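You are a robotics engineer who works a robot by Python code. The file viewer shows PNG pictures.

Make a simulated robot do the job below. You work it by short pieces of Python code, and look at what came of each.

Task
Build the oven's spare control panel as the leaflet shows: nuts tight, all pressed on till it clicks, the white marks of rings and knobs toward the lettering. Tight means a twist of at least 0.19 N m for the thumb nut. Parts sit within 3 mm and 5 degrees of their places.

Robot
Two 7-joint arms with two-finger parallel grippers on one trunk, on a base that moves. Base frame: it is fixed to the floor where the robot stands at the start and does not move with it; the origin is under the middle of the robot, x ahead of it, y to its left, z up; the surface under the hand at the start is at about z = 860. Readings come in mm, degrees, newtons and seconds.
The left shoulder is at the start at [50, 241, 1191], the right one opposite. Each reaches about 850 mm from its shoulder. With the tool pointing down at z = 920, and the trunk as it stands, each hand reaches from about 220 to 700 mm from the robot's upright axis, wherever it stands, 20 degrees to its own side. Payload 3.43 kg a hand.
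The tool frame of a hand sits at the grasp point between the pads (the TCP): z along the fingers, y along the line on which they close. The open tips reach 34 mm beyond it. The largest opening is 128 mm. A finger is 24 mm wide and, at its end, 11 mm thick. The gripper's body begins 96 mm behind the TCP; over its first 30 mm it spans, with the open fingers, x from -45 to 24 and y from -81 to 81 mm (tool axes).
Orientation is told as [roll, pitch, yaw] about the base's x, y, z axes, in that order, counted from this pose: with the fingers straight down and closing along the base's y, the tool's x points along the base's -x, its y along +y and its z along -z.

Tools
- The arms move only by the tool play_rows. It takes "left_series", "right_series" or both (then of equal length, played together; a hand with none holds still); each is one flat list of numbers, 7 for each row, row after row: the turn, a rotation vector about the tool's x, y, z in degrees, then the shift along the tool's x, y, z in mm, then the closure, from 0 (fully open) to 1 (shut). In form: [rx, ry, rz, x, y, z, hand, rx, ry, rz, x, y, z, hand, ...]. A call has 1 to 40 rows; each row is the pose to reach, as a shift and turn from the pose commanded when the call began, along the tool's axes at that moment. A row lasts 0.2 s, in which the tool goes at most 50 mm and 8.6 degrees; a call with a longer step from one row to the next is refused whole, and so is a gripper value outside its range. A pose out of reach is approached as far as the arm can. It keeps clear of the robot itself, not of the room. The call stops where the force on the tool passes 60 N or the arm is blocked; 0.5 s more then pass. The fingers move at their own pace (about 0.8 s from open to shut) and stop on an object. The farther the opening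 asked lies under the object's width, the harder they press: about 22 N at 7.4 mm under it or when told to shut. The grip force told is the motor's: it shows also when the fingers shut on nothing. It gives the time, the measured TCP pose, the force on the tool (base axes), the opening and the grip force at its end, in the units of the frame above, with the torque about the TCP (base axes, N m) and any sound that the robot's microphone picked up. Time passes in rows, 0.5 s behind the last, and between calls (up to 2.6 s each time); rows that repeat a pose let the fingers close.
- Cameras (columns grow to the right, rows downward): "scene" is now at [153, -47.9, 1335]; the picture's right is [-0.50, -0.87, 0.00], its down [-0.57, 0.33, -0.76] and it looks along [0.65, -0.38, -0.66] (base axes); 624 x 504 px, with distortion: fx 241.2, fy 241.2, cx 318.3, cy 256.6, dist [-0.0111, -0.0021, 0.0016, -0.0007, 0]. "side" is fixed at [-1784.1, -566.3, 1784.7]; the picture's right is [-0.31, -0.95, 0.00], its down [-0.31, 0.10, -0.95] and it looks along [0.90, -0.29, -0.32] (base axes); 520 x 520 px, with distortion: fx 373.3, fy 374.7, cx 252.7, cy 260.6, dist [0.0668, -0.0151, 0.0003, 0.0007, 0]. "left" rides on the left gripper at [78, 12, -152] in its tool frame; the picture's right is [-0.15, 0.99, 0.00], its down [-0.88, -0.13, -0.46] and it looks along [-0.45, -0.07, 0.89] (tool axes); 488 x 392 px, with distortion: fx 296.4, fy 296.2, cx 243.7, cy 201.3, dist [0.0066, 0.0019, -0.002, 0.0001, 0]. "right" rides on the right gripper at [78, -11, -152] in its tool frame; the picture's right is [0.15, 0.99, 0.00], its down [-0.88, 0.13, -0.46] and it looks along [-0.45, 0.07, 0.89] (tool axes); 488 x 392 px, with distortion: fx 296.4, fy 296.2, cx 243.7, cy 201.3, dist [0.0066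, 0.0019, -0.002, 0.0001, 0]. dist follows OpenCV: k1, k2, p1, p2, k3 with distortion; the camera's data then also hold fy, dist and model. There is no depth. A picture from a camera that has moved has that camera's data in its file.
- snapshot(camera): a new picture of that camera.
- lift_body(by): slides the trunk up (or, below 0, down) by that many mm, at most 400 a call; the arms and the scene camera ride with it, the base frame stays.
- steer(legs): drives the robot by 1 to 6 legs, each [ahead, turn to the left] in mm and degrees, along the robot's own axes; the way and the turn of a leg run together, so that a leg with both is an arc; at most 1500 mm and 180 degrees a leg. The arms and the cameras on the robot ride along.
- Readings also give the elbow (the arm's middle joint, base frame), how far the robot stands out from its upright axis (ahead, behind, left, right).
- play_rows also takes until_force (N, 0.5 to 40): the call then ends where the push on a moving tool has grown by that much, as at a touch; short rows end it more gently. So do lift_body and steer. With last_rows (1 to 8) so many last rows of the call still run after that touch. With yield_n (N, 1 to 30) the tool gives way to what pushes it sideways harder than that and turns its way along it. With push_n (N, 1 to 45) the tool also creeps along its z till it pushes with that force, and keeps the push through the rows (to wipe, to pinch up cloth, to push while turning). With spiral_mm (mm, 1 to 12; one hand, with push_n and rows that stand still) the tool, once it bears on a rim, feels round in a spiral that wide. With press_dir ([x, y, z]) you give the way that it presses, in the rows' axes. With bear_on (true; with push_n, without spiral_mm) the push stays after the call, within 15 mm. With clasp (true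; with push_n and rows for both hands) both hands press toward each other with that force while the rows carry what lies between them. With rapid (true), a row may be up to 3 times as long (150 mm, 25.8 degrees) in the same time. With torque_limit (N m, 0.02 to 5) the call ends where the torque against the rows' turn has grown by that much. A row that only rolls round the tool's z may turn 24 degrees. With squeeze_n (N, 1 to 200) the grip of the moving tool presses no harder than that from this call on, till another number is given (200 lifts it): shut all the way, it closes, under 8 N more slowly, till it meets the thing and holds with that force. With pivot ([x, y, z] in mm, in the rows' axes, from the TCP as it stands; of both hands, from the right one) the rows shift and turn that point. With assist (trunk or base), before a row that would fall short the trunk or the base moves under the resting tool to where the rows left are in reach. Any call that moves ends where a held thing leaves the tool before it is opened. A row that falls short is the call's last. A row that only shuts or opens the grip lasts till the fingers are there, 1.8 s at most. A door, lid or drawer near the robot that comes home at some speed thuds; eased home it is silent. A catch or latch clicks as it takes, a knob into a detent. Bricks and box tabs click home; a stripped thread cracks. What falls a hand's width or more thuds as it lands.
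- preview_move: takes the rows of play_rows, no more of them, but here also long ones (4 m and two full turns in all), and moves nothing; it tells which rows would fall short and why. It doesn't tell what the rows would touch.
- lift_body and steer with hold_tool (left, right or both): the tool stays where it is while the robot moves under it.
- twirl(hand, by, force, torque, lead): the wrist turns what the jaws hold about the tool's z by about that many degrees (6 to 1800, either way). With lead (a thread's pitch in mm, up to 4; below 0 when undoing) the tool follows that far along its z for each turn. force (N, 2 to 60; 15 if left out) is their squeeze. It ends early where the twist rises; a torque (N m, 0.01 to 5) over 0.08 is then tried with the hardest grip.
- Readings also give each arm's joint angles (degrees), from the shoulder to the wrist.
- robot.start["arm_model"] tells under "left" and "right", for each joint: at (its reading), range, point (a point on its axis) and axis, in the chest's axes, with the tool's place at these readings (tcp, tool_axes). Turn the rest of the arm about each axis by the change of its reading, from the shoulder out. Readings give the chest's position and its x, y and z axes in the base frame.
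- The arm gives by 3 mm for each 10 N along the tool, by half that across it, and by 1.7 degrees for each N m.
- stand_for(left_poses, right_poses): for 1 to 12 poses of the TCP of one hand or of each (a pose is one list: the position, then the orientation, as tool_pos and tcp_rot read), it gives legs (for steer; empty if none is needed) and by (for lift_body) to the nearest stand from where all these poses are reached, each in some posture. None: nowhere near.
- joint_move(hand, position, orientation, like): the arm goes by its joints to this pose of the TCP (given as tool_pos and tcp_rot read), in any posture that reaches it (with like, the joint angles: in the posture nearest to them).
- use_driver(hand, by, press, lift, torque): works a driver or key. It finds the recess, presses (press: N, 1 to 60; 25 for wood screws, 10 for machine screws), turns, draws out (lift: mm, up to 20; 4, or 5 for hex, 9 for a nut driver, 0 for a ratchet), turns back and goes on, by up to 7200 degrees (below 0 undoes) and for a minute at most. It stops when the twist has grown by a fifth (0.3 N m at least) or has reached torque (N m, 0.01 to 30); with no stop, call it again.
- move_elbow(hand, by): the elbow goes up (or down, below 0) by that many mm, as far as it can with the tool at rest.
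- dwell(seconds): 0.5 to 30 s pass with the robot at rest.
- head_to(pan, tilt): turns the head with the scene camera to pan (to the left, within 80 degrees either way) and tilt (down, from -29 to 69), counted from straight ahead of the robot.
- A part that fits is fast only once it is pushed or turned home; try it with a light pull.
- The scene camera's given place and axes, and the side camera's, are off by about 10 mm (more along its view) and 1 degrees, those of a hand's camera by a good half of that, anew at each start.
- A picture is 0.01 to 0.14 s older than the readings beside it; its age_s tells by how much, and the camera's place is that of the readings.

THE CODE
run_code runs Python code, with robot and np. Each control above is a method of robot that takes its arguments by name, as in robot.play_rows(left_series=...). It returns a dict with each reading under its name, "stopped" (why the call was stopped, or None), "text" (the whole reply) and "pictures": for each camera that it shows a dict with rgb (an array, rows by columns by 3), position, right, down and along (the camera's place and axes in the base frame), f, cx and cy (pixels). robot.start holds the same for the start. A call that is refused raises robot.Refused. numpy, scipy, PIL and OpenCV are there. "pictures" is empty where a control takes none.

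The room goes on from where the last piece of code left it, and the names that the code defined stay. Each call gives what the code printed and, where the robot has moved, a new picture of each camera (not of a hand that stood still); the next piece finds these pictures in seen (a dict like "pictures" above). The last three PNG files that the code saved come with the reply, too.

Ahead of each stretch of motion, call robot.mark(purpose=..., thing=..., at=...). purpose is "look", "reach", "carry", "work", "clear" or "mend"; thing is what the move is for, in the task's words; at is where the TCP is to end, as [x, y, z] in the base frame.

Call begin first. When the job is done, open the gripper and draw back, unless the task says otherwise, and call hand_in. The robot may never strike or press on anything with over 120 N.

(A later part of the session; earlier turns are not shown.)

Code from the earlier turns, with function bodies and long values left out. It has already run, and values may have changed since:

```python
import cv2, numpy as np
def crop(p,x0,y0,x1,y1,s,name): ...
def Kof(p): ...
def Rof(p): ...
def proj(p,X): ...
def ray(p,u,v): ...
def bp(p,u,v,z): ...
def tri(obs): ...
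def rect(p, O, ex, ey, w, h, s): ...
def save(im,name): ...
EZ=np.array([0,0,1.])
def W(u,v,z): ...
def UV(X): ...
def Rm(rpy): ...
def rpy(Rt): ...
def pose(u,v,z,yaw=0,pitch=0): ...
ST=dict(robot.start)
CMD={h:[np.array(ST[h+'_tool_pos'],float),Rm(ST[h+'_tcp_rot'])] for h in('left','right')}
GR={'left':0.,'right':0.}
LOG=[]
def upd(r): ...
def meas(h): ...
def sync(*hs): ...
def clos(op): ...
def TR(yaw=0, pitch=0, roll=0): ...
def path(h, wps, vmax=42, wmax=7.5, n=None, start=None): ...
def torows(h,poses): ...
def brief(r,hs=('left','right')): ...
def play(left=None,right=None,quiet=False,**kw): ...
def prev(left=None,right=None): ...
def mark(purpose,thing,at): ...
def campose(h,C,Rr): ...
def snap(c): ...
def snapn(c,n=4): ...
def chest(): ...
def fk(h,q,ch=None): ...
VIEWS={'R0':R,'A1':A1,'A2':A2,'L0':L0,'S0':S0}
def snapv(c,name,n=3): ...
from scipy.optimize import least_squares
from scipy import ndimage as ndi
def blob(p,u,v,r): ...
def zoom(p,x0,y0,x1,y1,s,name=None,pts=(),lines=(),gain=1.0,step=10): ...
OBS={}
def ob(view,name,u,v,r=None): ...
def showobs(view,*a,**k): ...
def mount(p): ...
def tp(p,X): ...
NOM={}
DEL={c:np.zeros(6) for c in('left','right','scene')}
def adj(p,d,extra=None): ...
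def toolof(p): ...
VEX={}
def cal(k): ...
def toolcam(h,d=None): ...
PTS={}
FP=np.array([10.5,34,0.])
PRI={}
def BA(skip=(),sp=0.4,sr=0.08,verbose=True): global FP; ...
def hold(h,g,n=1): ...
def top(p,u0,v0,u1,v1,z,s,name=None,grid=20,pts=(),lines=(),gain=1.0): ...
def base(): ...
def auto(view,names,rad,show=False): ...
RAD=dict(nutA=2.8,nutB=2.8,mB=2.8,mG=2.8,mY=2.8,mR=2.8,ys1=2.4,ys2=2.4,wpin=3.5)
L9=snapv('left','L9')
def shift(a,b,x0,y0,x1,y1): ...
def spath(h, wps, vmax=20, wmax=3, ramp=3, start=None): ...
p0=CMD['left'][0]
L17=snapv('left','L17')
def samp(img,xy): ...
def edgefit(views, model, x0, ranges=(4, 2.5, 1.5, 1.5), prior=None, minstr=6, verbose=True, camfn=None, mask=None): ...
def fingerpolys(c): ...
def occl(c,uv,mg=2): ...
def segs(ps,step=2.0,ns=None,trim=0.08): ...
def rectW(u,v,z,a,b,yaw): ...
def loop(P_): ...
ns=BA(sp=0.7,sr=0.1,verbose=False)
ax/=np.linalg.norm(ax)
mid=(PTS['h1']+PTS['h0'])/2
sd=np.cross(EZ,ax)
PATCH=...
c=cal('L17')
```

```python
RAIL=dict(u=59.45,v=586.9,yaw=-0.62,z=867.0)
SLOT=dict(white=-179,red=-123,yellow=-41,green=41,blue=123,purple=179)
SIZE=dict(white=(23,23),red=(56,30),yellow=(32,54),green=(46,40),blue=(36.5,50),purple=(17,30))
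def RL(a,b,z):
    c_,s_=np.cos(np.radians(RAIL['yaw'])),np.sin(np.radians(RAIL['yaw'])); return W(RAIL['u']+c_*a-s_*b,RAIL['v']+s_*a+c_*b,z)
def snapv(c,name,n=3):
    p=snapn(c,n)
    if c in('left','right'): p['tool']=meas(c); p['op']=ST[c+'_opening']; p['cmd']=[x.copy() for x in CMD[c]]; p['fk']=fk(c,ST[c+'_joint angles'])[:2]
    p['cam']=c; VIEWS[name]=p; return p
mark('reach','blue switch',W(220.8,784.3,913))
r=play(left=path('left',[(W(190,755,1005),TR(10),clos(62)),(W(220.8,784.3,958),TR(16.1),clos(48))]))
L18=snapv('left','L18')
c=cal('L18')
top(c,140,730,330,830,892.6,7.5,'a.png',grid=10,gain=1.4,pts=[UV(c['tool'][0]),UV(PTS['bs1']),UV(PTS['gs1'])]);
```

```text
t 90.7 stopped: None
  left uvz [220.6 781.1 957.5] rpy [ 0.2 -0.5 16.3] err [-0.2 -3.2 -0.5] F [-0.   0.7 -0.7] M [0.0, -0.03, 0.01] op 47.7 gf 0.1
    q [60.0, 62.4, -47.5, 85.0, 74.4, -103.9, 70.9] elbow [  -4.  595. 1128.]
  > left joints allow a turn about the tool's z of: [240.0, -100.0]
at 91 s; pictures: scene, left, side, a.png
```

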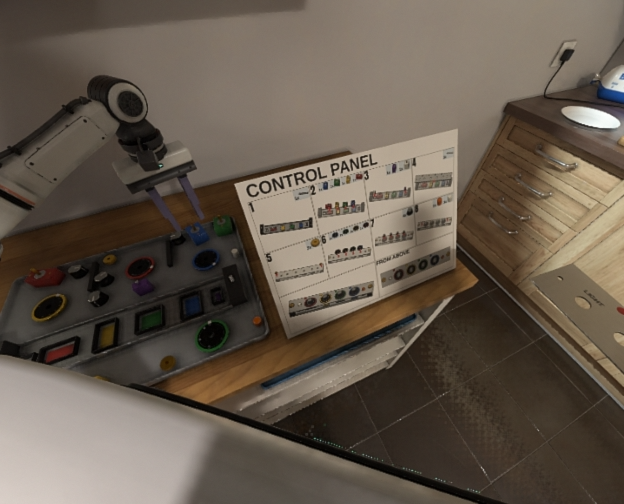

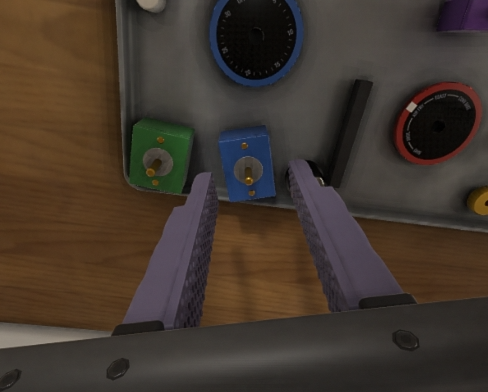

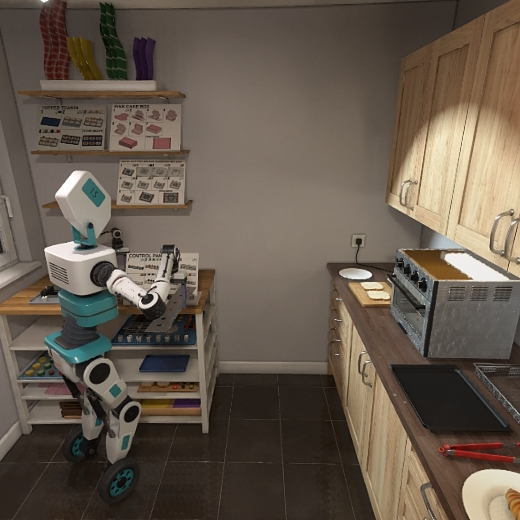

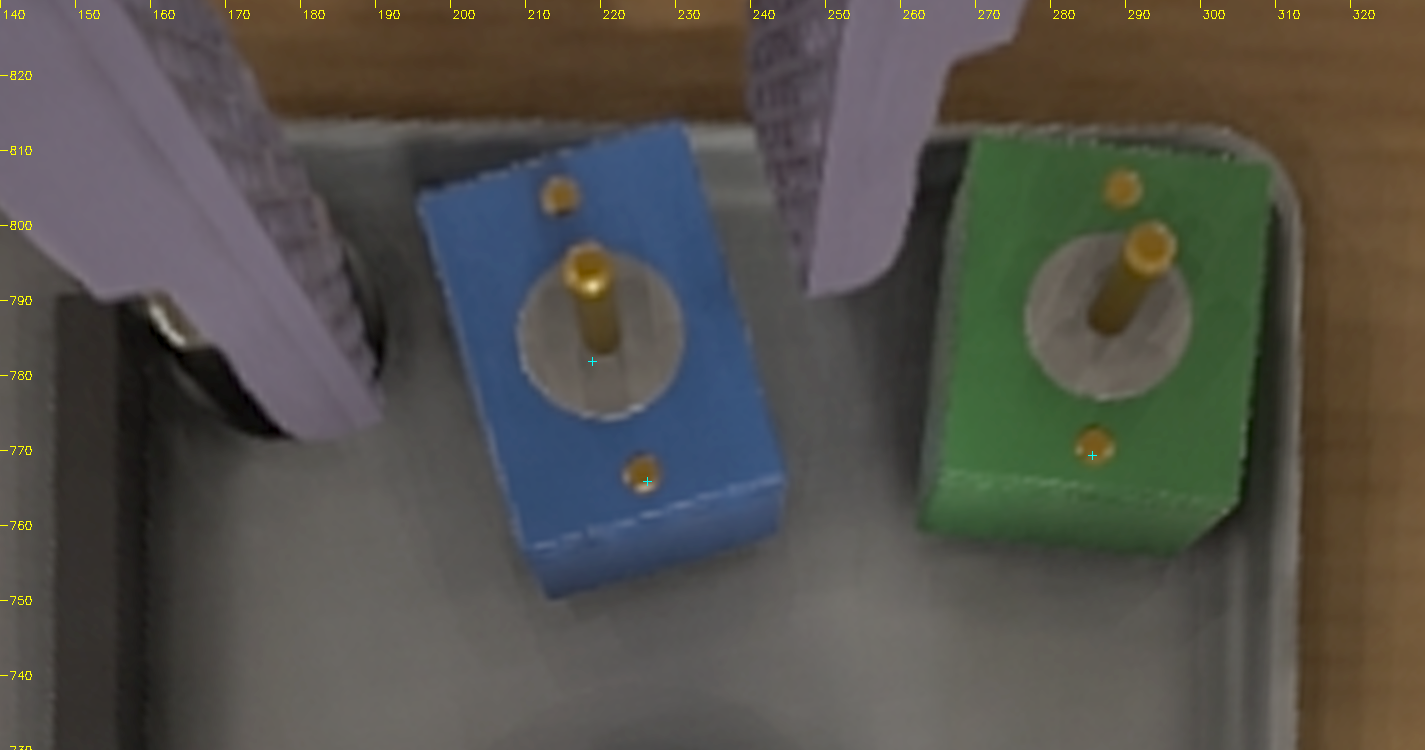

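```python
r=play(left=spath('left',[(W(220.6,785.3,914.2),TR(16.2))],vmax=16,ramp=1))
r=play(left=hold('left',1.0,1),squeeze_n=200)
L19=snapv('left','L19')
if 32<ST['left_opening']<38:
    mark('carry','blue switch',RL(123,-4.5,919))
    r=play(left=spath('left',[(W(220,783,945),None),(W(200,690,958),TR(8)),(RL(123,-2,950),TR(-0.62)),(RL(123,-4.5,938),None)],vmax=35,wmax=6,ramp=2))
    L20=snapv('left','L20')
    zoom(L20,110,40,400,300,5,name='a.png',gain=1.5);
```

```text
t 91.9 stopped: None
  left uvz [220.5 784.4 913.9] rpy [ 0.1 -0.5 16.3] err [-0.1 -0.9 -0.3] F [ 0.1  0.1 -0.5] M [0.0, 0.01, 0.0] op 47.7 gf 0.2
    q [55.2, 61.9, -48.4, 83.4, 72.6, -97.8, 69.7] elbow [  -6.  590. 1114.]
  > left joints allow a turn about the tool's z of: [240.0, -100.0]
t 93.0 stopped: None
  left uvz [220.  784.9 914.2] rpy [ 0.1 -0.6 16.2] err [-0.6 -0.4  0. ] F [-0.7  1.1 -0.5] M [-0.01, -0.02, -0.02] op 36.6 gf 22.1
    q [55.2, 61.9, -48.4, 83.4, 72.6, -97.8, 69.7] elbow [  -6.  590. 1114.]
  > left_mean force: [-0.14, -0.42, 0.24]
  > right_mean force: [0.09, -0.09, -2.88]
  > left joints allow a turn about the tool's z of: [240.0, -100.0]
t 96.1 stopped: None
  left uvz [182.6 582.5 933.9] rpy [ 0.2 -0.3 -0.5] err [ 0.2  1.4 -4.1] F [ 0.1 -0.4  0.1] M [0.03, 0.05, -0.02] op 36.6 gf 22.4
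    q [40.5, 89.0, -45.8, 133.8, 85.5, -86.8, 83.0] elbow [-111.  527. 1191.]
  > left joints allow a turn about the tool's z of: [250.0, -80.0]
at 96 s; pictures: scene, left, side, a.png
```

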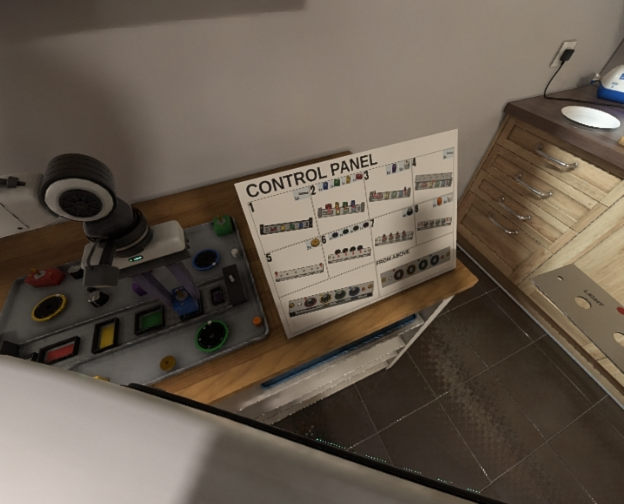

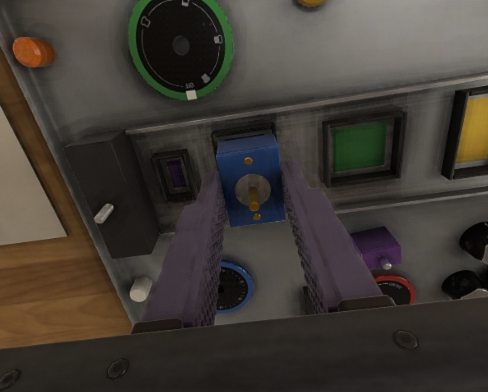

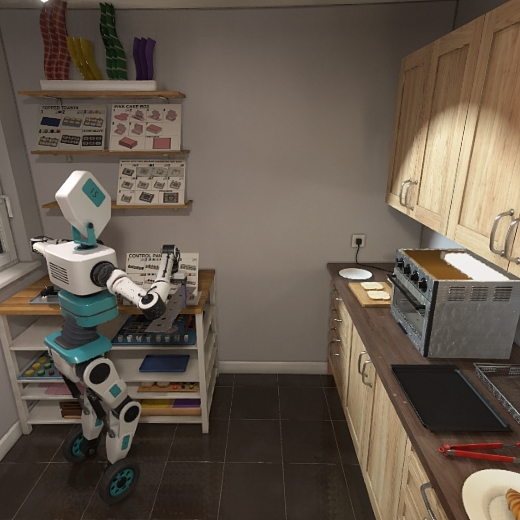

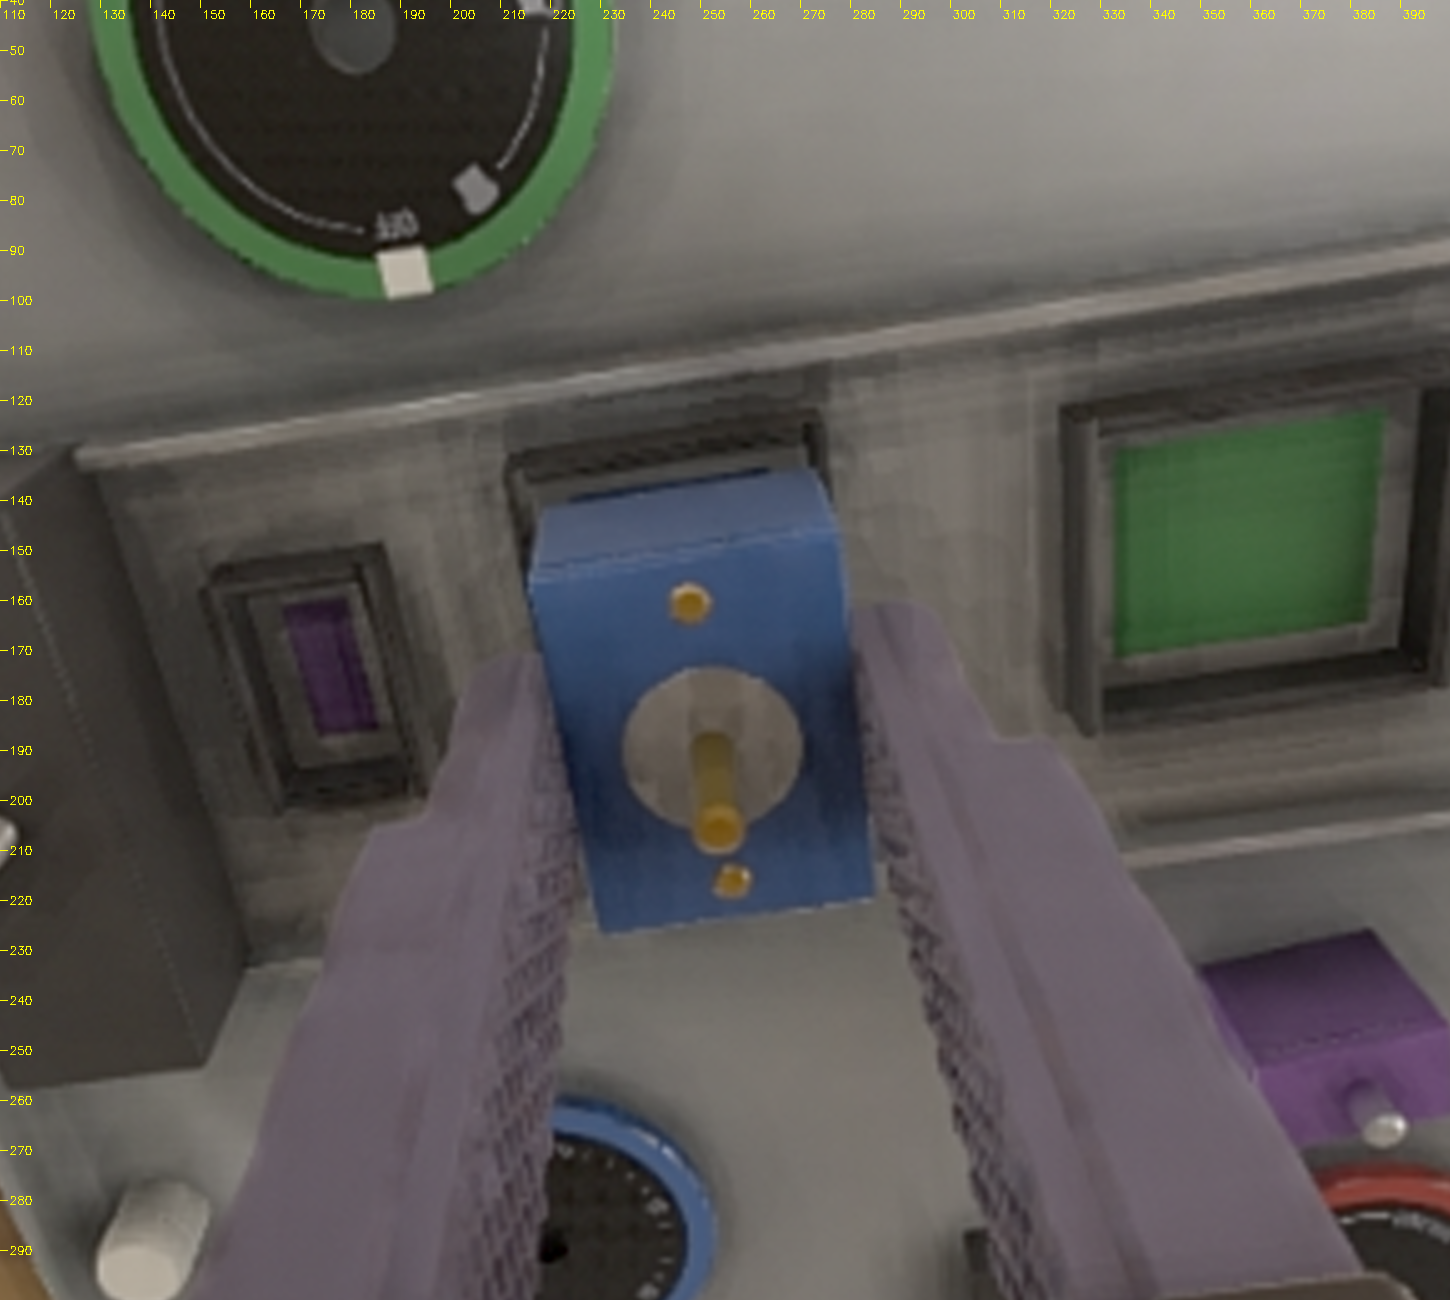

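```python
RAD.update(mG2=3.0,bulb=2.6,wcap=7.5,gs1=2.3,bs1=2.3,gs2=2.3)
PSZ=dict(white=(15.2,15.2),red=(48,22),yellow=(24,46),green=(38,32),blue=(28.6,42),purple=(8.5,22))
def visible(c,X,slot):
    # is floor point X hidden by its pocket's wall
    a,b=SIZE[slot]; o=c['position']; Y=X+(o-X)*((880.3-X[:,2])/(o[2]-X[:,2]))[:,None]
    ctr=RL(SLOT[slot],-4.5,0); ea=RL(1,0,0)-RL(0,0,0); eb=RL(0,1,0)-RL(0,0,0)
    return (np.abs((Y-ctr)@ea)<a/2-0.2)&(np.abs((Y-ctr)@eb)<b/2-0.2)
def locate(view,lms=(),patches=(),show=True,sp=0.8,sr=0.12):
    p=VIEWS[view]; VEX.pop(view,None); c=cal(view); O=[];X=[];nm=[]
    for n in lms:
        uv=proj(c,PTS[n]); dist=(PTS[n]-c['position'])@c['along']; r_=max(RAD[n]*c['f']/dist*0.9,1.2)
        if not(r_+2<uv[0,0]<486-r_ and r_+2<uv[0,1]<390) or occl(c,uv,r_+1)[0]: continue
        b=blob(p,uv[0,0],uv[0,1],r_)
        if np.all(np.isfinite(b)) and np.hypot(*(b-uv[0]))<6: O.append(b);X.append(PTS[n]);nm.append(n)
    O=np.array(O);X=np.array(X)
    cf=lambda x,vi=0: adj(p,DEL[p['cam']],x)
    def prior(x):
        out=list(x/np.array([sp]*3+[sr]*3)*0.5)
        if len(O): out+=list((proj(cf(x),X)-O).ravel())*2
        return np.array(out)
    x=least_squares(prior,np.zeros(6),loss='soft_l1').x
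    E=[];T=[]
    for s in patches:
        q=UV(RL(SLOT[s],-4.5,RAIL['z'])); e,t=segs(loop(rectW(q[0],q[1],q[2],*PSZ[s],RAIL['yaw'])),ns=4,trim=0.15); ok=visible(c,e,s); E.append(e[ok]);T.append(t[ok])
    if E:
        E=np.vstack(E);T=np.vstack(T); x=edgefit([c],lambda x,vi:(E,T),x,ranges=(2.5,1.5),prior=prior,camfn=cf,verbose=show)
    VEX[view]=x; c=cal(view)
    if show: print('  locate',view,np.round(x,2),{n:np.round(e,1).tolist() for n,e in zip(nm,proj(c,X)-O)} if len(O) else '')
    c['obs']=dict(zip(nm,O))
    return c
def truetool(c):
    o,M=NOM[c['cam']]; tc=toolcam(c['cam']); Rt=Rof(c).T@Rof(tc); return c['position']-Rt@tc['position'],Rt
def inhand(p,u,v,zt): return bp(toolcam(p['cam']),u,v,zt)
def yawof(Rt): return rpy(Rt)[2]+19.5
c=locate('L20',['mG2','bulb','wcap','nutA'],['green','purple','yellow'])
t,Rt=truetool(c); print('tool',np.round(UV(t),2),np.round(rpy(Rt)+[0,0,19.5],2),'fk',np.round(UV(L20['fk'][0]),1),'cam',np.round(UV(toolof(L20)[0]),1))
s1=inhand(L20,*blob(L20,247.8,160.8,3.8),21.3); s2=inhand(L20,*blob(L20,256.3,216.2,3.4),21.3); print(s1,s2,np.linalg.norm(s1-s2))
def fitbox(p,a,b,zt,x0=(0,0,0)):
    tc=toolcam(p['cam']); tc['rgb']=p['rgb']; tc['op']=None
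    def model(x,vi):
        c_,s_=np.cos(np.radians(x[2])),np.sin(np.radians(x[2]))
        f=lambda X,Y:[x[0]+c_*X-s_*Y,x[1]+s_*X+c_*Y,zt]
        th=np.linspace(0,2*np.pi,40,endpoint=False)
        return np.c_[x[0]+11*np.cos(th),x[1]+11*np.sin(th),th*0+zt],np.c_[-np.sin(th),np.cos(th),th*0]
    return edgefit([tc],model,x0,ranges=(3,1.5))
print(fitbox(L20,50,36,21.3,list((s1+s2)[:2]/2)+[0]))
ctr=t+Rt@((s1+s2)/2+[0,0,30]); print('part bottom',np.round(UV(ctr),2),'pocket',np.round(UV(RL(123,-4.5,867)),2))
top(c,90,520,310,680,867,6.5,'a.png',grid=10,gain=1.5,lines=[[UV(q) for q in (lambda r_:r_+r_[:1])(rectW(*UV(RL(SLOT[s],-4.5,867)),*PSZ[s],RAIL['yaw']))] for s in('green','blue','purple')]);
```

```text
edgefit n 22 of 34 med 0.1 inl 1.0
  locate L20 [-0.06  0.3  -0.42  0.02  0.    0.1 ] {'mG2': [0.0, 0.1]}
tool [180.75 583.31 934.54] [ 0.1  -0.33 -0.5 ] fk [181.3 582.2 935. ] cam [180.7 583.2 934. ]
[21.05079831  0.15148336 21.3       ] [-16.80802162   0.29094272  21.3       ] 37.85907678544349
  edgefit n 36 of 40 med 0.08 inl 1.0
[1.85219108 0.1311082  0.        ]
part bottom [180.43 581.49 883.23] pocket [182.39 581.07 867.  ]
at 96 s; pictures: a.png
```

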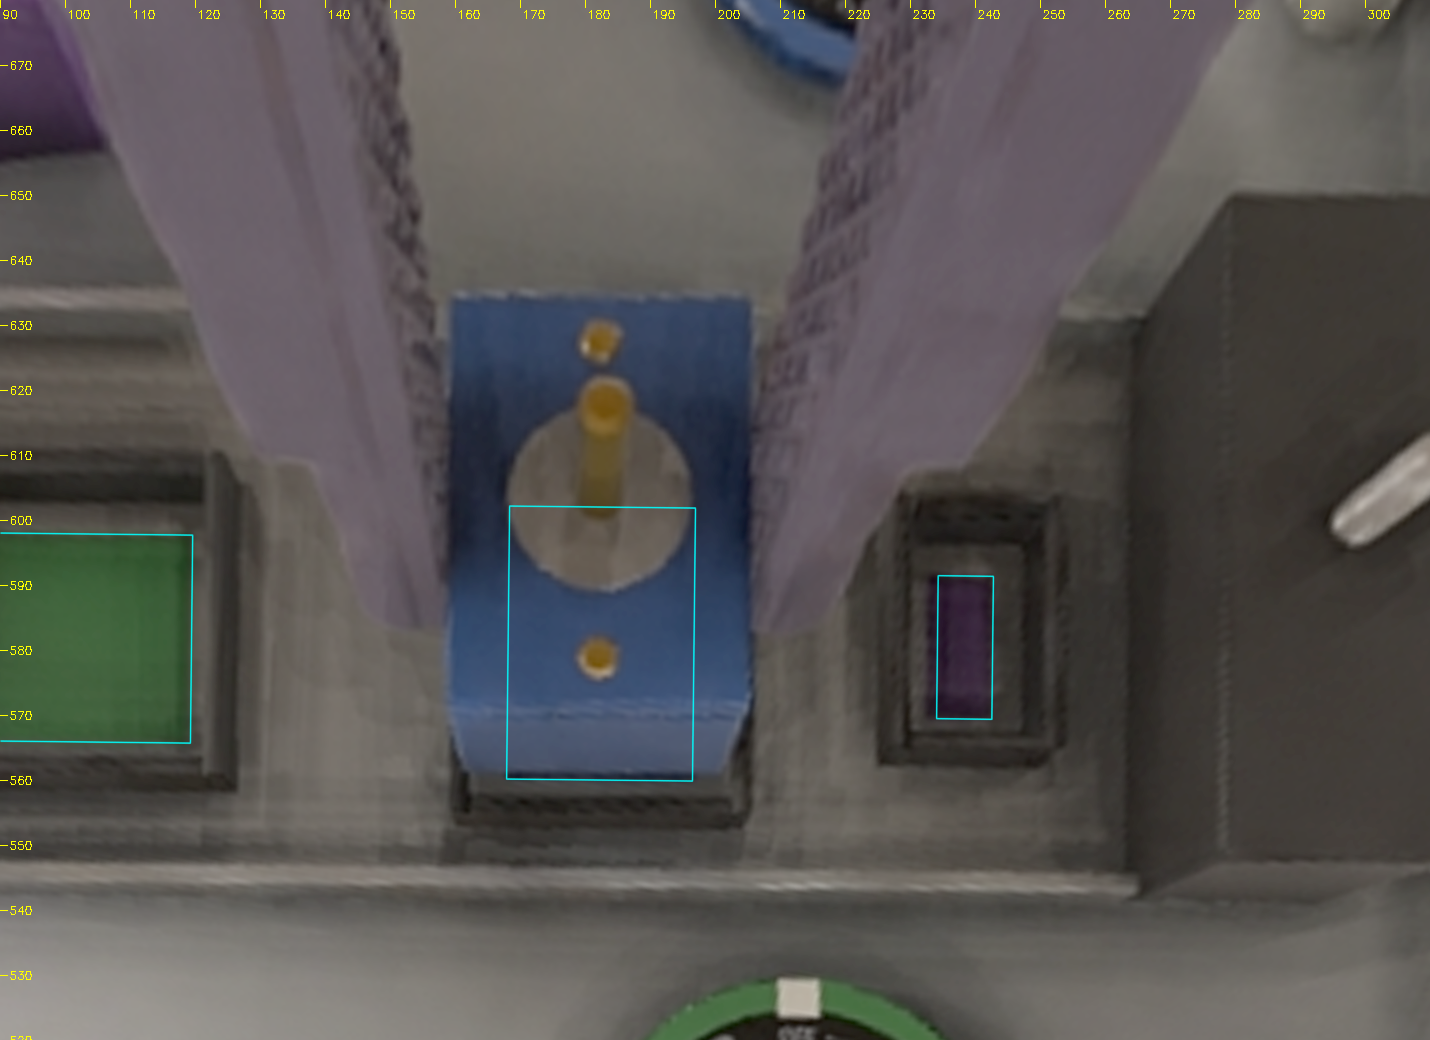

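```python
def partpose(view,lms,patches,off,show=True):
    c=locate(view,lms,patches,show=show); t,Rt=truetool(c); X=t+Rt@off
    if show: print('  tool',np.round(UV(t),2),np.round(rpy(Rt)+[0,0,19.5],2),'cmd',np.round(UV(VIEWS[view]['cmd'][0]),2),'part',np.round(UV(X),2))
    return c,t,Rt,X
OFF=np.array([1.95,0.15,51.3])
snapv('left','L21'); c,t,Rt,X=partpose('L21',['mG2','nutA'],['green','yellow'],OFF)
d=RL(123,-4.5,882.5)-X; print(np.round(UV(d),2))
r=play(left=path('left',[(CMD['left'][0]+d,None)],n=2))
snapv('left','L22'); c,t,Rt,X=partpose('L22',['mG2','nutA'],['green','yellow'],OFF); print(np.round(UV(RL(123,-4.5,882.5)-X),2))
```

```text
edgefit n 16 of 22 med 0.1 inl 1.0
  locate L21 [-0.07  0.26 -0.26  0.01 -0.02  0.09] {'mG2': [-0.1, 0.1]}
  tool [180.72 583.34 934.38] [ 0.12 -0.33 -0.5 ] cmd [182.39 581.07 938.  ] part [180.45 581.69 883.07]
[ 1.95 -0.62 -0.57]
t 97.0 stopped: None
  left uvz [183.6 581.  934.6] rpy [ 0.1 -0.3 -0.6] err [-0.8  0.6 -2.8] F [ 0.1  0.7 -1.3] M [0.02, 0.02, 0.03] op 36.6 gf 22.2
    q [40.7, 88.3, -45.6, 133.9, 85.4, -87.5, 83.6] elbow [-110.  529. 1185.]
  > left joints allow a turn about the tool's z of: [250.0, -80.0]
  edgefit n 16 of 22 med 0.08 inl 1.0
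  locate L22 [ 0.38  0.08 -0.26 -0.   -0.03 -0.02] {'mG2': [-0.0, -0.0]}
  tool [183.59 581.92 934.89] [ 0.25 -0.34 -0.5 ] cmd [184.34 580.45 937.43] part [183.2  580.27 883.58]
[-0.81  0.8  -1.08]
at 97 s; pictures: scene, side
```

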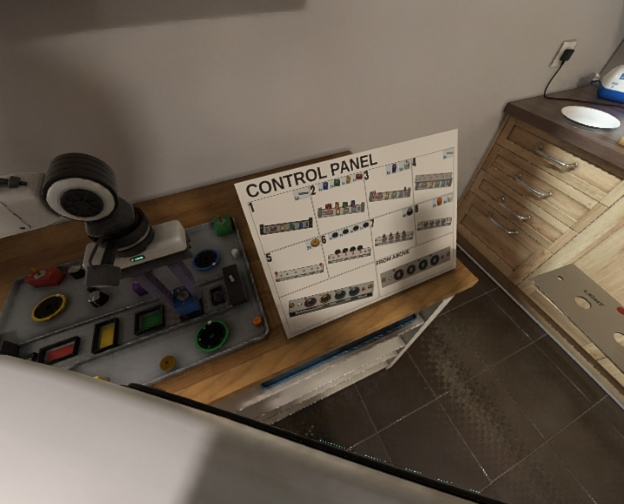

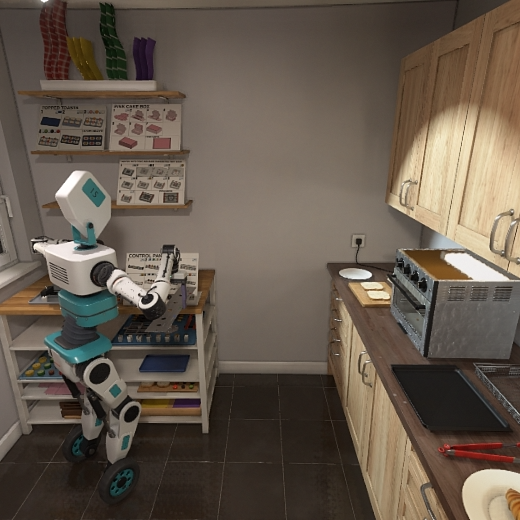

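```python
mark('work','blue switch',W(182.8,582.5,918))
Rq=CMD['left'][1]
r=play(left=path('left',[(W(183.0,582.2,935.5),Rq),(W(182.8,582.6,915),None)],vmax=2.5),until_force=5)
snapv('left','L23'); c,t,Rt,X=partpose('L23',['mG2','nutA'],['green','yellow'],OFF)
```

```text
t 99.7 stopped: stopped in row 11 (left hand): the force on the tool changed by as much as was asked; the commanded pose now lies on the row's line, as far along as the tool got
  left uvz [182.9 584.3 918.6] rpy [ 0.1 -0.3 -0.6] err [0. 0. 0.] F [ 0.3 -1.2  0.6] M [0.05, 0.0, -0.03] op 36.6 gf 22.3
    q [38.7, 88.0, -47.2, 133.3, 82.7, -85.1, 83.4] elbow [-110.  530. 1187.]
  > left joints allow a turn about the tool's z of: [250.0, -80.0]
  > stopped in row 11 (left hand): the force on the tool changed by as much as was asked; the commanded pose now lies on the row's line, as far along as the tool got
  edgefit n 9 of 18 med 0.05 inl 1.0
  locate L23 [-0.04 -0.88 -0.21 -0.04 -0.    0.03] {'mG2': [-0.0, 0.0]}
  tool [182.65 583.33 918.73] [ 0.19 -0.36 -0.56] cmd [182.86 584.25 918.6 ] part [182.32 581.7  867.42]
at 100 s; pictures: scene, left, side
```

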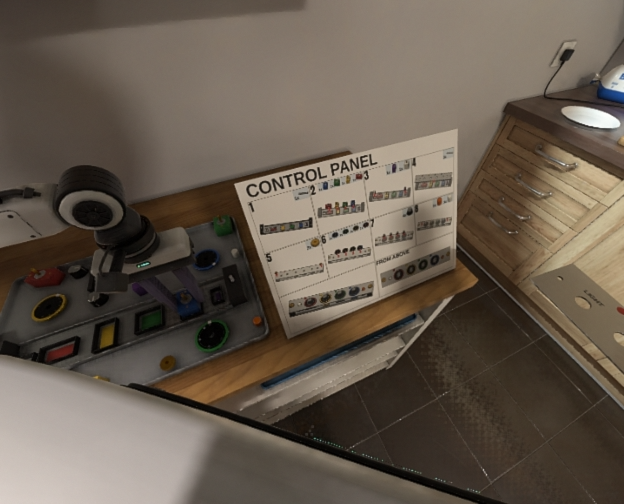

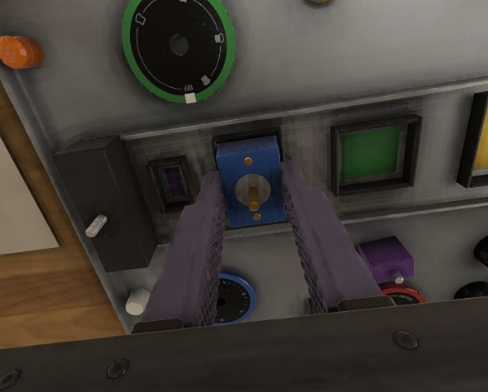

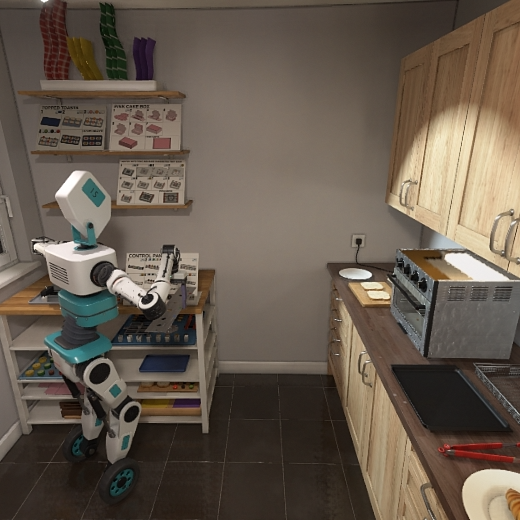

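```python
import re
def play(left=None,right=None,quiet=False,**kw):
    d={'left':left,'right':right}; hs=[h for h in d if d[h]]
    N=max(len(d[h]) for h in hs)
    for h in hs: d[h]=list(d[h])+[d[h][-1]]*(N-len(d[h]))
    r=None
    for i in range(0,N,40):
        a={h+'_series':torows(h,d[h][i:i+40]) for h in hs}
        r=upd(robot.play_rows(**a,**kw)); LOG.append(r)
        for h in hs:
            rows=d[h][i:i+40]; last=rows[-1]; GR[h]=last[2]; pm=meas(h)[0]
            if r['stopped'] and "row's line" in r['stopped']:
                k=int(re.search(r'row (\d+)',r['stopped']).group(1))-1
                pts=[CMD[h][0]]+[x[0] for x in rows]; best=None
                for j in range(max(0,k-4),k+1):
                    a_,b_=pts[j],pts[j+1]; L_=(b_-a_)@(b_-a_); s=np.clip((pm-a_)@(b_-a_)/L_,0,1) if L_>1e-9 else 0
                    q=a_+s*(b_-a_); dd=np.linalg.norm(q-pm)
                    if best is None or dd<best[0]: best=(dd,q,rows[j][1])
                CMD[h]=[best[1],best[2].copy()]; GR[h]=rows[k][2]
            elif r['stopped'] or 'yield_n' in kw or 'spiral_mm' in kw: sync(h)
            elif 'push_n' in kw:
                z=last[1][:,2]; CMD[h]=[last[0]+z*((pm-last[0])@z),last[1].copy()]
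            else: CMD[h]=[last[0].copy(),last[1].copy()]
        if r['stopped']: break
    if not quiet or r['stopped']: brief(r,hs)
    else:
        for ln in r['text'].split('\n'):
            if 'sound' in ln or 'click' in ln or 'reach' in ln: print('  >',ln)
    return r
def brief(r,hs=('left','right')):
    print('t',r.get('time'),'stopped:',(r.get('stopped') or '')[:90] or None)
    for h in hs:
        p,Rr=meas(h); e=rpy(Rr); e[2]+=19.5
        print(' ',h,'uvz',np.round(UV(p),1),'rpy',np.round(e,1),'err',np.round(UV(p-CMD[h][0]),1),'F',np.round(UV(ST[h+'_wrist_force']),1),'M',np.round(UV(ST[h+'_moment']),2),'op',ST[h+'_opening'],'gf',ST[h+'_grip_force'])
        print('    q',np.round(ST[h+'_joint angles']).astype(int).tolist(),'elbow',np.round(UV(ST[h+'_elbow'])))
    known=set(robot.start.keys())
    for ln in r['text'].split('\n'):
        if ln.split(':')[0] not in known and 'joints allow' not in ln and not ln.startswith('stopped in') and not(('mean force' in ln) and ln.split('_')[0] not in hs): print('  >',ln)
CMD['left']=[W(182.85,582.55,918.6),Rq]
r=play(left=hold('left',1.0,6),push_n=20)
print(r['text'])
snapv('left','L24'); c,t,Rt,X=partpose('L24',['mG2','nutA'],['green','yellow'],OFF); print(shift(L20,VIEWS['L24'],232,150,275,222))
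```

```text
t 101.1 stopped: None
  left uvz [182.9 584.1 918.4] rpy [ 0.3 -0.7 -0.5] err [0.1 1.5 0. ] F [-1.1 -1.7 19.4] M [-0.15  0.1   0.02] op 36.6 gf 22.7
    q [38, 88, -47, 133, 82, -85, 84] elbow [-111.  531. 1184.]
  > left_mean force: [-1.4, 1.15, 16.48]
time: 101.1
left_tool_pos: [489.5, -367.4, 918.4]
left_tcp_rot: [0.3, -0.7, -20.0]
left_wrist_force: [-1.2, 1.6, 19.4]
left_mean force: [-1.4, 1.15, 16.48]
left_moment: [0.15, 0.11, 0.02]
left_opening: 36.6
left_grip_force: 22.7
left_joint angles: [38.5, 87.9, -47.2, 133.3, 82.3, -85.0, 83.5]
left_elbow: [537.7, -73.0, 1183.8]
right_tool_pos: [-177.1, -709.5, 1055.3]
right_tcp_rot: [-0.1, -0.2, -25.3]
right_wrist_force: [-0.2, 0.2, -2.4]
right_mean force: [-0.08, 0.27, -3.15]
right_moment: [-0.03, -0.04, -0.05]
right_opening: 87.7
right_grip_force: 22.4
right_joint angles: [-40.2, 79.2, 68.6, 136.1, 104.9, -115.0, 7.2]
right_elbow: [-426.1, -606.1, 1161.2]
left joints allow a turn about the tool's z of: [250.0, -80.0]
trunk travel left (down, up): [-366.0, 35.0]
robot x, y, heading: [26.4, -292.2, -58.5]
stands out: [361.0, 280.0, 613.0, 615.0]
chest position: [26.3, -294.2, 1194.3]
chest axes: [[0.5226, -0.8526, 0.001], [0.8526, 0.5226, 0.0014], [-0.0017, 0.0001, 1.0]]
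head pan, tilt: [15.1, 52.0]
  edgefit n 9 of 18 med 0.05 inl 1.0
  locate L24 [ 0.25 -0.15  0.35 -0.01 -0.01  0.02] {'mG2': [0.1, 0.0]}
  tool [182.67 583.09 918.76] [ 0.14 -0.63 -0.54] cmd [182.85 582.55 918.4 ] part [182.38 581.7  867.44]
(array([0.  , 0.02]), 0.986)
at 101 s; pictures: scene, side
```

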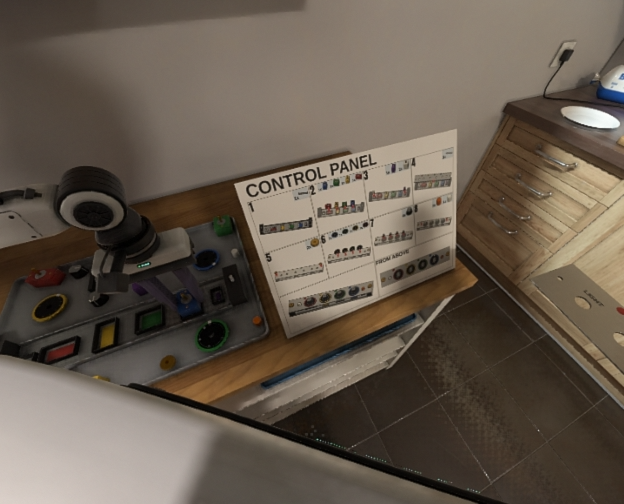

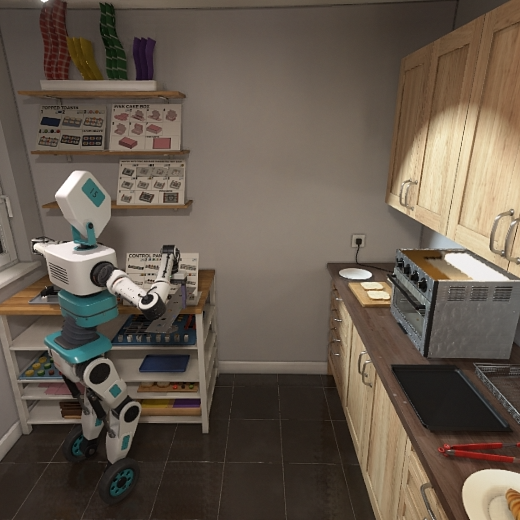

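```python
r=play(left=hold('left',1.0,7),push_n=32)
snapv('left','L25'); c,t,Rt,X=partpose('L25',['mG2','nutA'],['green','yellow'],OFF); print(shift(L20,VIEWS['L25'],232,150,275,222))
r=play(left=path('left',[(CMD['left'][0]+EZ*3.5,None)],n=3))
snapv('left','L26'); c,t,Rt,X=partpose('L26',['mG2','nutA'],['green','yellow'],OFF); print(shift(L20,VIEWS['L26'],232,150,275,222))
c20=cal('L20');c17=cal('L17');c23=cal('L23')
save(np.hstack([zoom(L20,55,125,175,270,6,gain=1.8),zoom(VIEWS['L23'],45,135,165,280,6,gain=1.8)]),'a.png'); zoom(L17,0,140,110,240,9,gain=1.8,name='b.png');
```

```text
t 102.9 stopped: None
  left uvz [183.4 582.4 914.5] rpy [ 0.1 -1.1 -0.6] err [ 0.6 -0.1  0. ] F [-0.7 -1.3 27.6] M [0.01 0.07 0.  ] op 36.9 gf 22.3
    q [38, 88, -48, 133, 81, -84, 84] elbow [-109.  528. 1182.]
  > left_mean force: [-1.9, 2.28, 26.68]
  edgefit n 8 of 15 med 0.08 inl 1.0
  locate L25 [ 0.61 -0.38 -0.28 -0.03 -0.04  0.  ] {'mG2': [0.0, -0.0]}
  tool [183.1  583.52 913.88] [-0.06 -1.08 -0.53] cmd [182.85 582.55 914.5 ] part [182.99 582.53 862.55]
(array([0.25, 2.82]), 0.891)
t 103.6 stopped: None
  left uvz [183.5 582.6 914.3] rpy [ 0.1 -0.9 -0.7] err [ 0.6  0.  -3.7] F [ 0.6 -2.3 17.7] M [0.04 0.   0.  ] op 36.5 gf 21.9
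    q [38, 88, -48, 133, 81, -84, 84] elbow [-110.  531. 1184.]
  edgefit n 8 of 15 med 0.09 inl 1.0
  locate L26 [-0.59 -0.06 -0.7  -0.02  0.01  0.04] {'mG2': [-0.1, 0.1]}
  tool [183.19 583.7  913.57] [ 0.12 -0.95 -0.54] cmd [182.85 582.55 918.  ] part [182.92 582.6  862.25]
(array([0.23, 2.89]), 0.921)
at 104 s; pictures: scene, left, side, a.png, b.png
```

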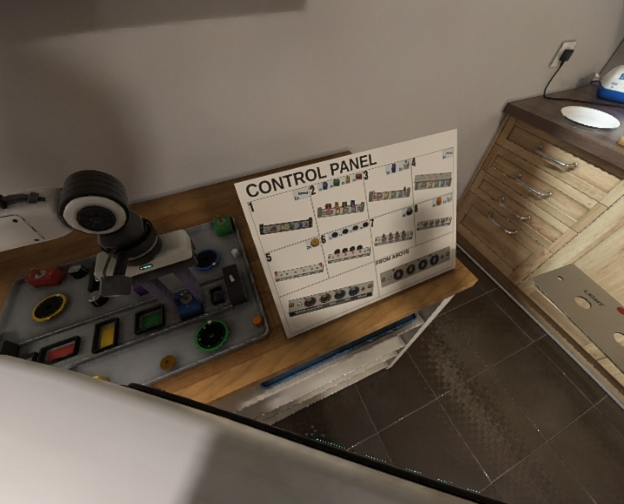

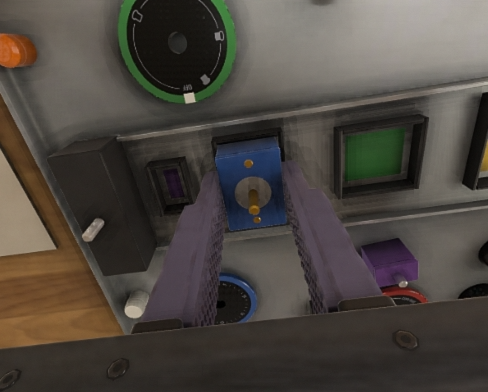

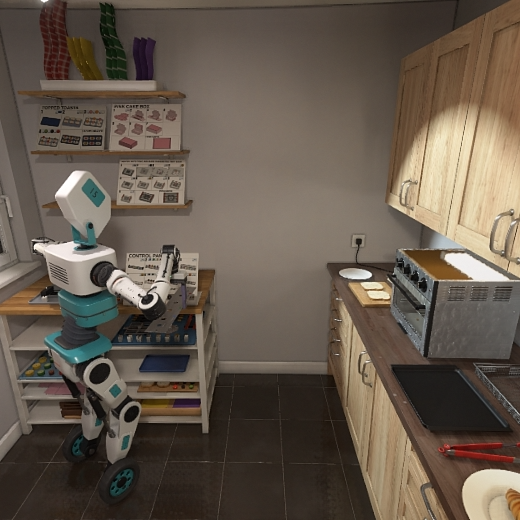

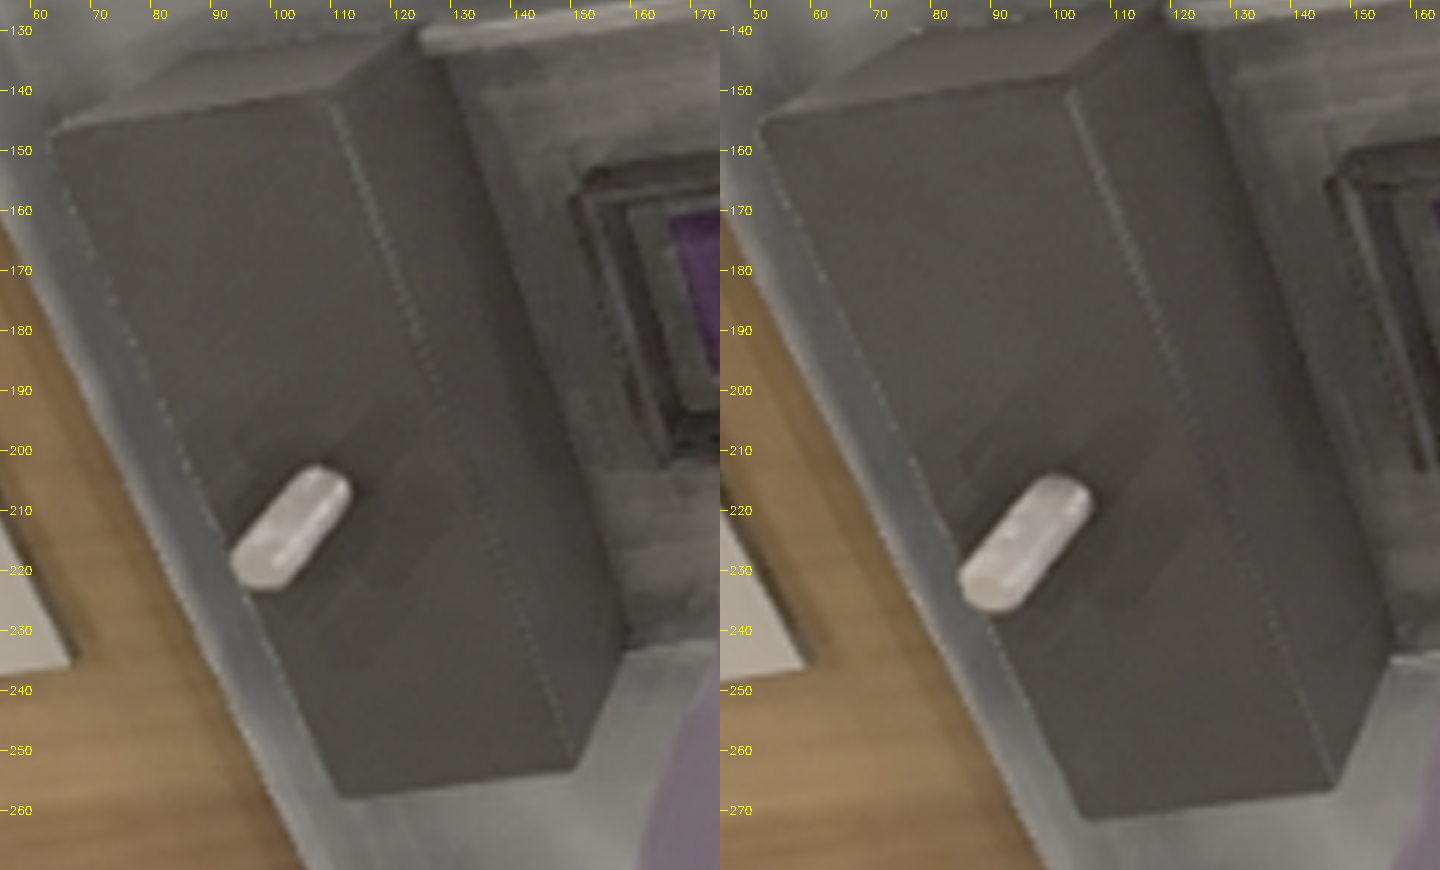

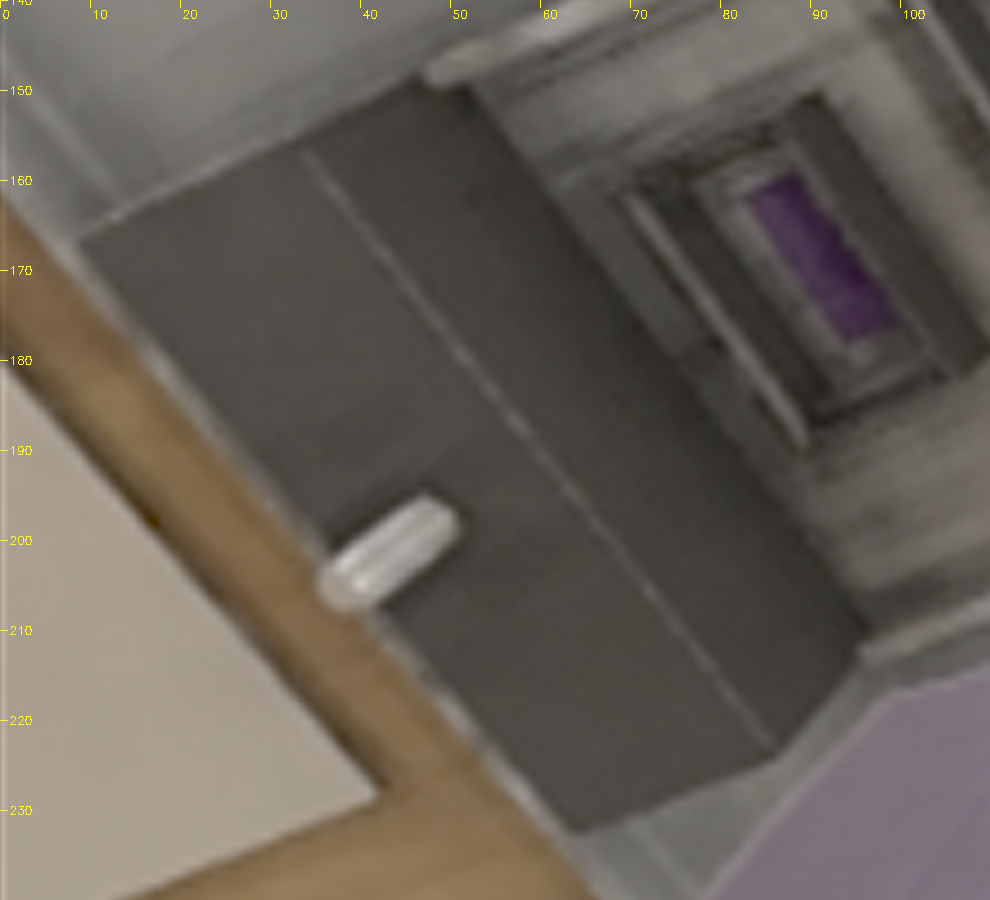

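```python
for n,o in dict(studbase=[(108.7,206.7),(101.5,218.7),(47.5,198.3)],studtop=[(98.5,219),(90.3,232),(38.7,204.8)],c1=[(112,258),(106,271.5),(64,232.5)],c2=[(151,253),(147.5,266.5),(86,224)],c3=[(63,147),(51.3,156.3),(8.3,167)]).items():
    X_,e=tri([(cc,)+uv for cc,uv in zip((c20,c23,c17),o)]); print(n,np.round(UV(X_),1),[x.tolist() for x in e])
CMD['left'][0]=W(182.85,582.55,914-5.3)
r=play(left=path('left',[(CMD['left'][0]+EZ*8,None)],n=4))
snapv('left','L27'); c,t,Rt,X=partpose('L27',['mG2','nutA'],['green','yellow'],OFF-[0,0,4.8]); print(shift(L20,VIEWS['L27'],232,150,275,222))
```

```text
studbase [279.7 585.2 899.2] [[-0.0, 0.2], [0.1, -0.1], [-0.0, -0.0]]
studtop [279.7 585.  914.9] [[0.3, -0.6], [0.1, 0.0], [-0.2, 0.4]]
c1 [293.6 627.8 898. ] [[0.3, -0.5], [0.2, -0.0], [-0.3, 0.4]]
c2 [263.3 627.9 898.4] [[0.1, -0.2], [0.1, -0.0], [-0.1, 0.2]]
c3 [294.1 541.8 896.3] [[-0.0, 0.8], [-0.0, -0.5], [-0.0, -0.2]]
t 104.7 stopped: None
  left uvz [182.3 582.7 913.7] rpy [ 0.3 -0.5 -0.5] err [-0.6  0.1 -3. ] F [0.1 0.1 0. ] M [-0.   -0.02 -0.02] op 36.5 gf 22.6
    q [38, 88, -48, 133, 82, -84, 84] elbow [-110.  531. 1185.]
  edgefit n 8 of 18 med 0.05 inl 1.0
  locate L27 [-0.35 -1.52 -1.24 -0.04  0.01  0.01] {'mG2': [-0.1, -0.0]}
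  tool [182.04 583.91 913.82] [ 0.25 -0.56 -0.46] cmd [182.85 582.55 916.7 ] part [181.68 582.42 867.3 ]
(array([0.27, 2.93]), 0.915)
at 105 s; pictures: scene, side
```

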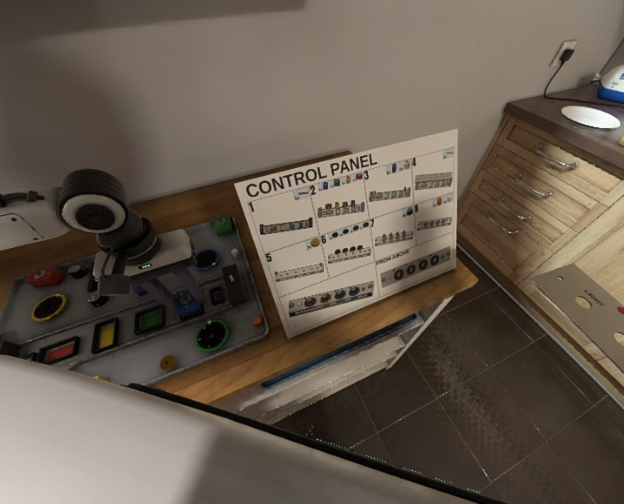

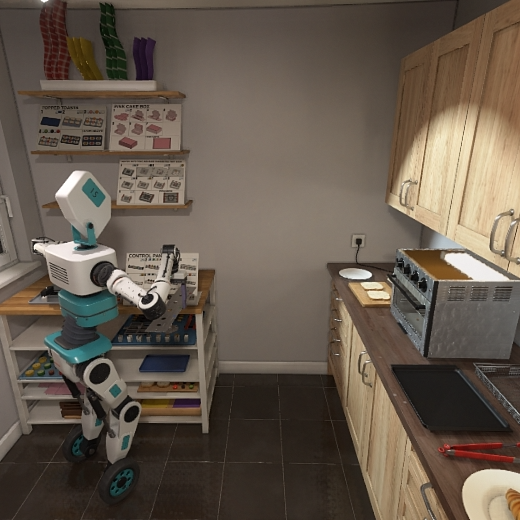

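```python
CMD['left'][0]=W(182.85,582.55,913.8)
r=play(left=path('left',[(CMD['left'][0]+EZ*2.5,None)],n=2))
snapv('left','L28'); c,t,Rt,X=partpose('L28',['mG2','nutA'],['green','yellow'],OFF-[0,0,4.8]); print(shift(L20,VIEWS['L28'],232,150,275,222))
```

```text
t 105.2 stopped: None
  left uvz [182.  583.5 917.5] rpy [ 0.3 -0.5 -0.5] err [-0.9  1.   1.2] F [-0.2 -0.7 -1. ] M [-0.05 -0.02 -0.01] op 36.5 gf 21.9
    q [38, 88, -47, 133, 82, -85, 84] elbow [-110.  529. 1183.]
  edgefit n 8 of 15 med 0.06 inl 1.0
  locate L28 [-0.84  0.25 -0.29  0.01  0.01  0.04] {'mG2': [-0.1, 0.1]}
  tool [182.29 583.89 915.97] [ 0.32 -0.64 -0.44] cmd [182.85 582.55 916.3 ] part [181.86 582.46 869.46]
(array([0.24, 2.9 ]), 0.916)
at 105 s; pictures: scene, side
```

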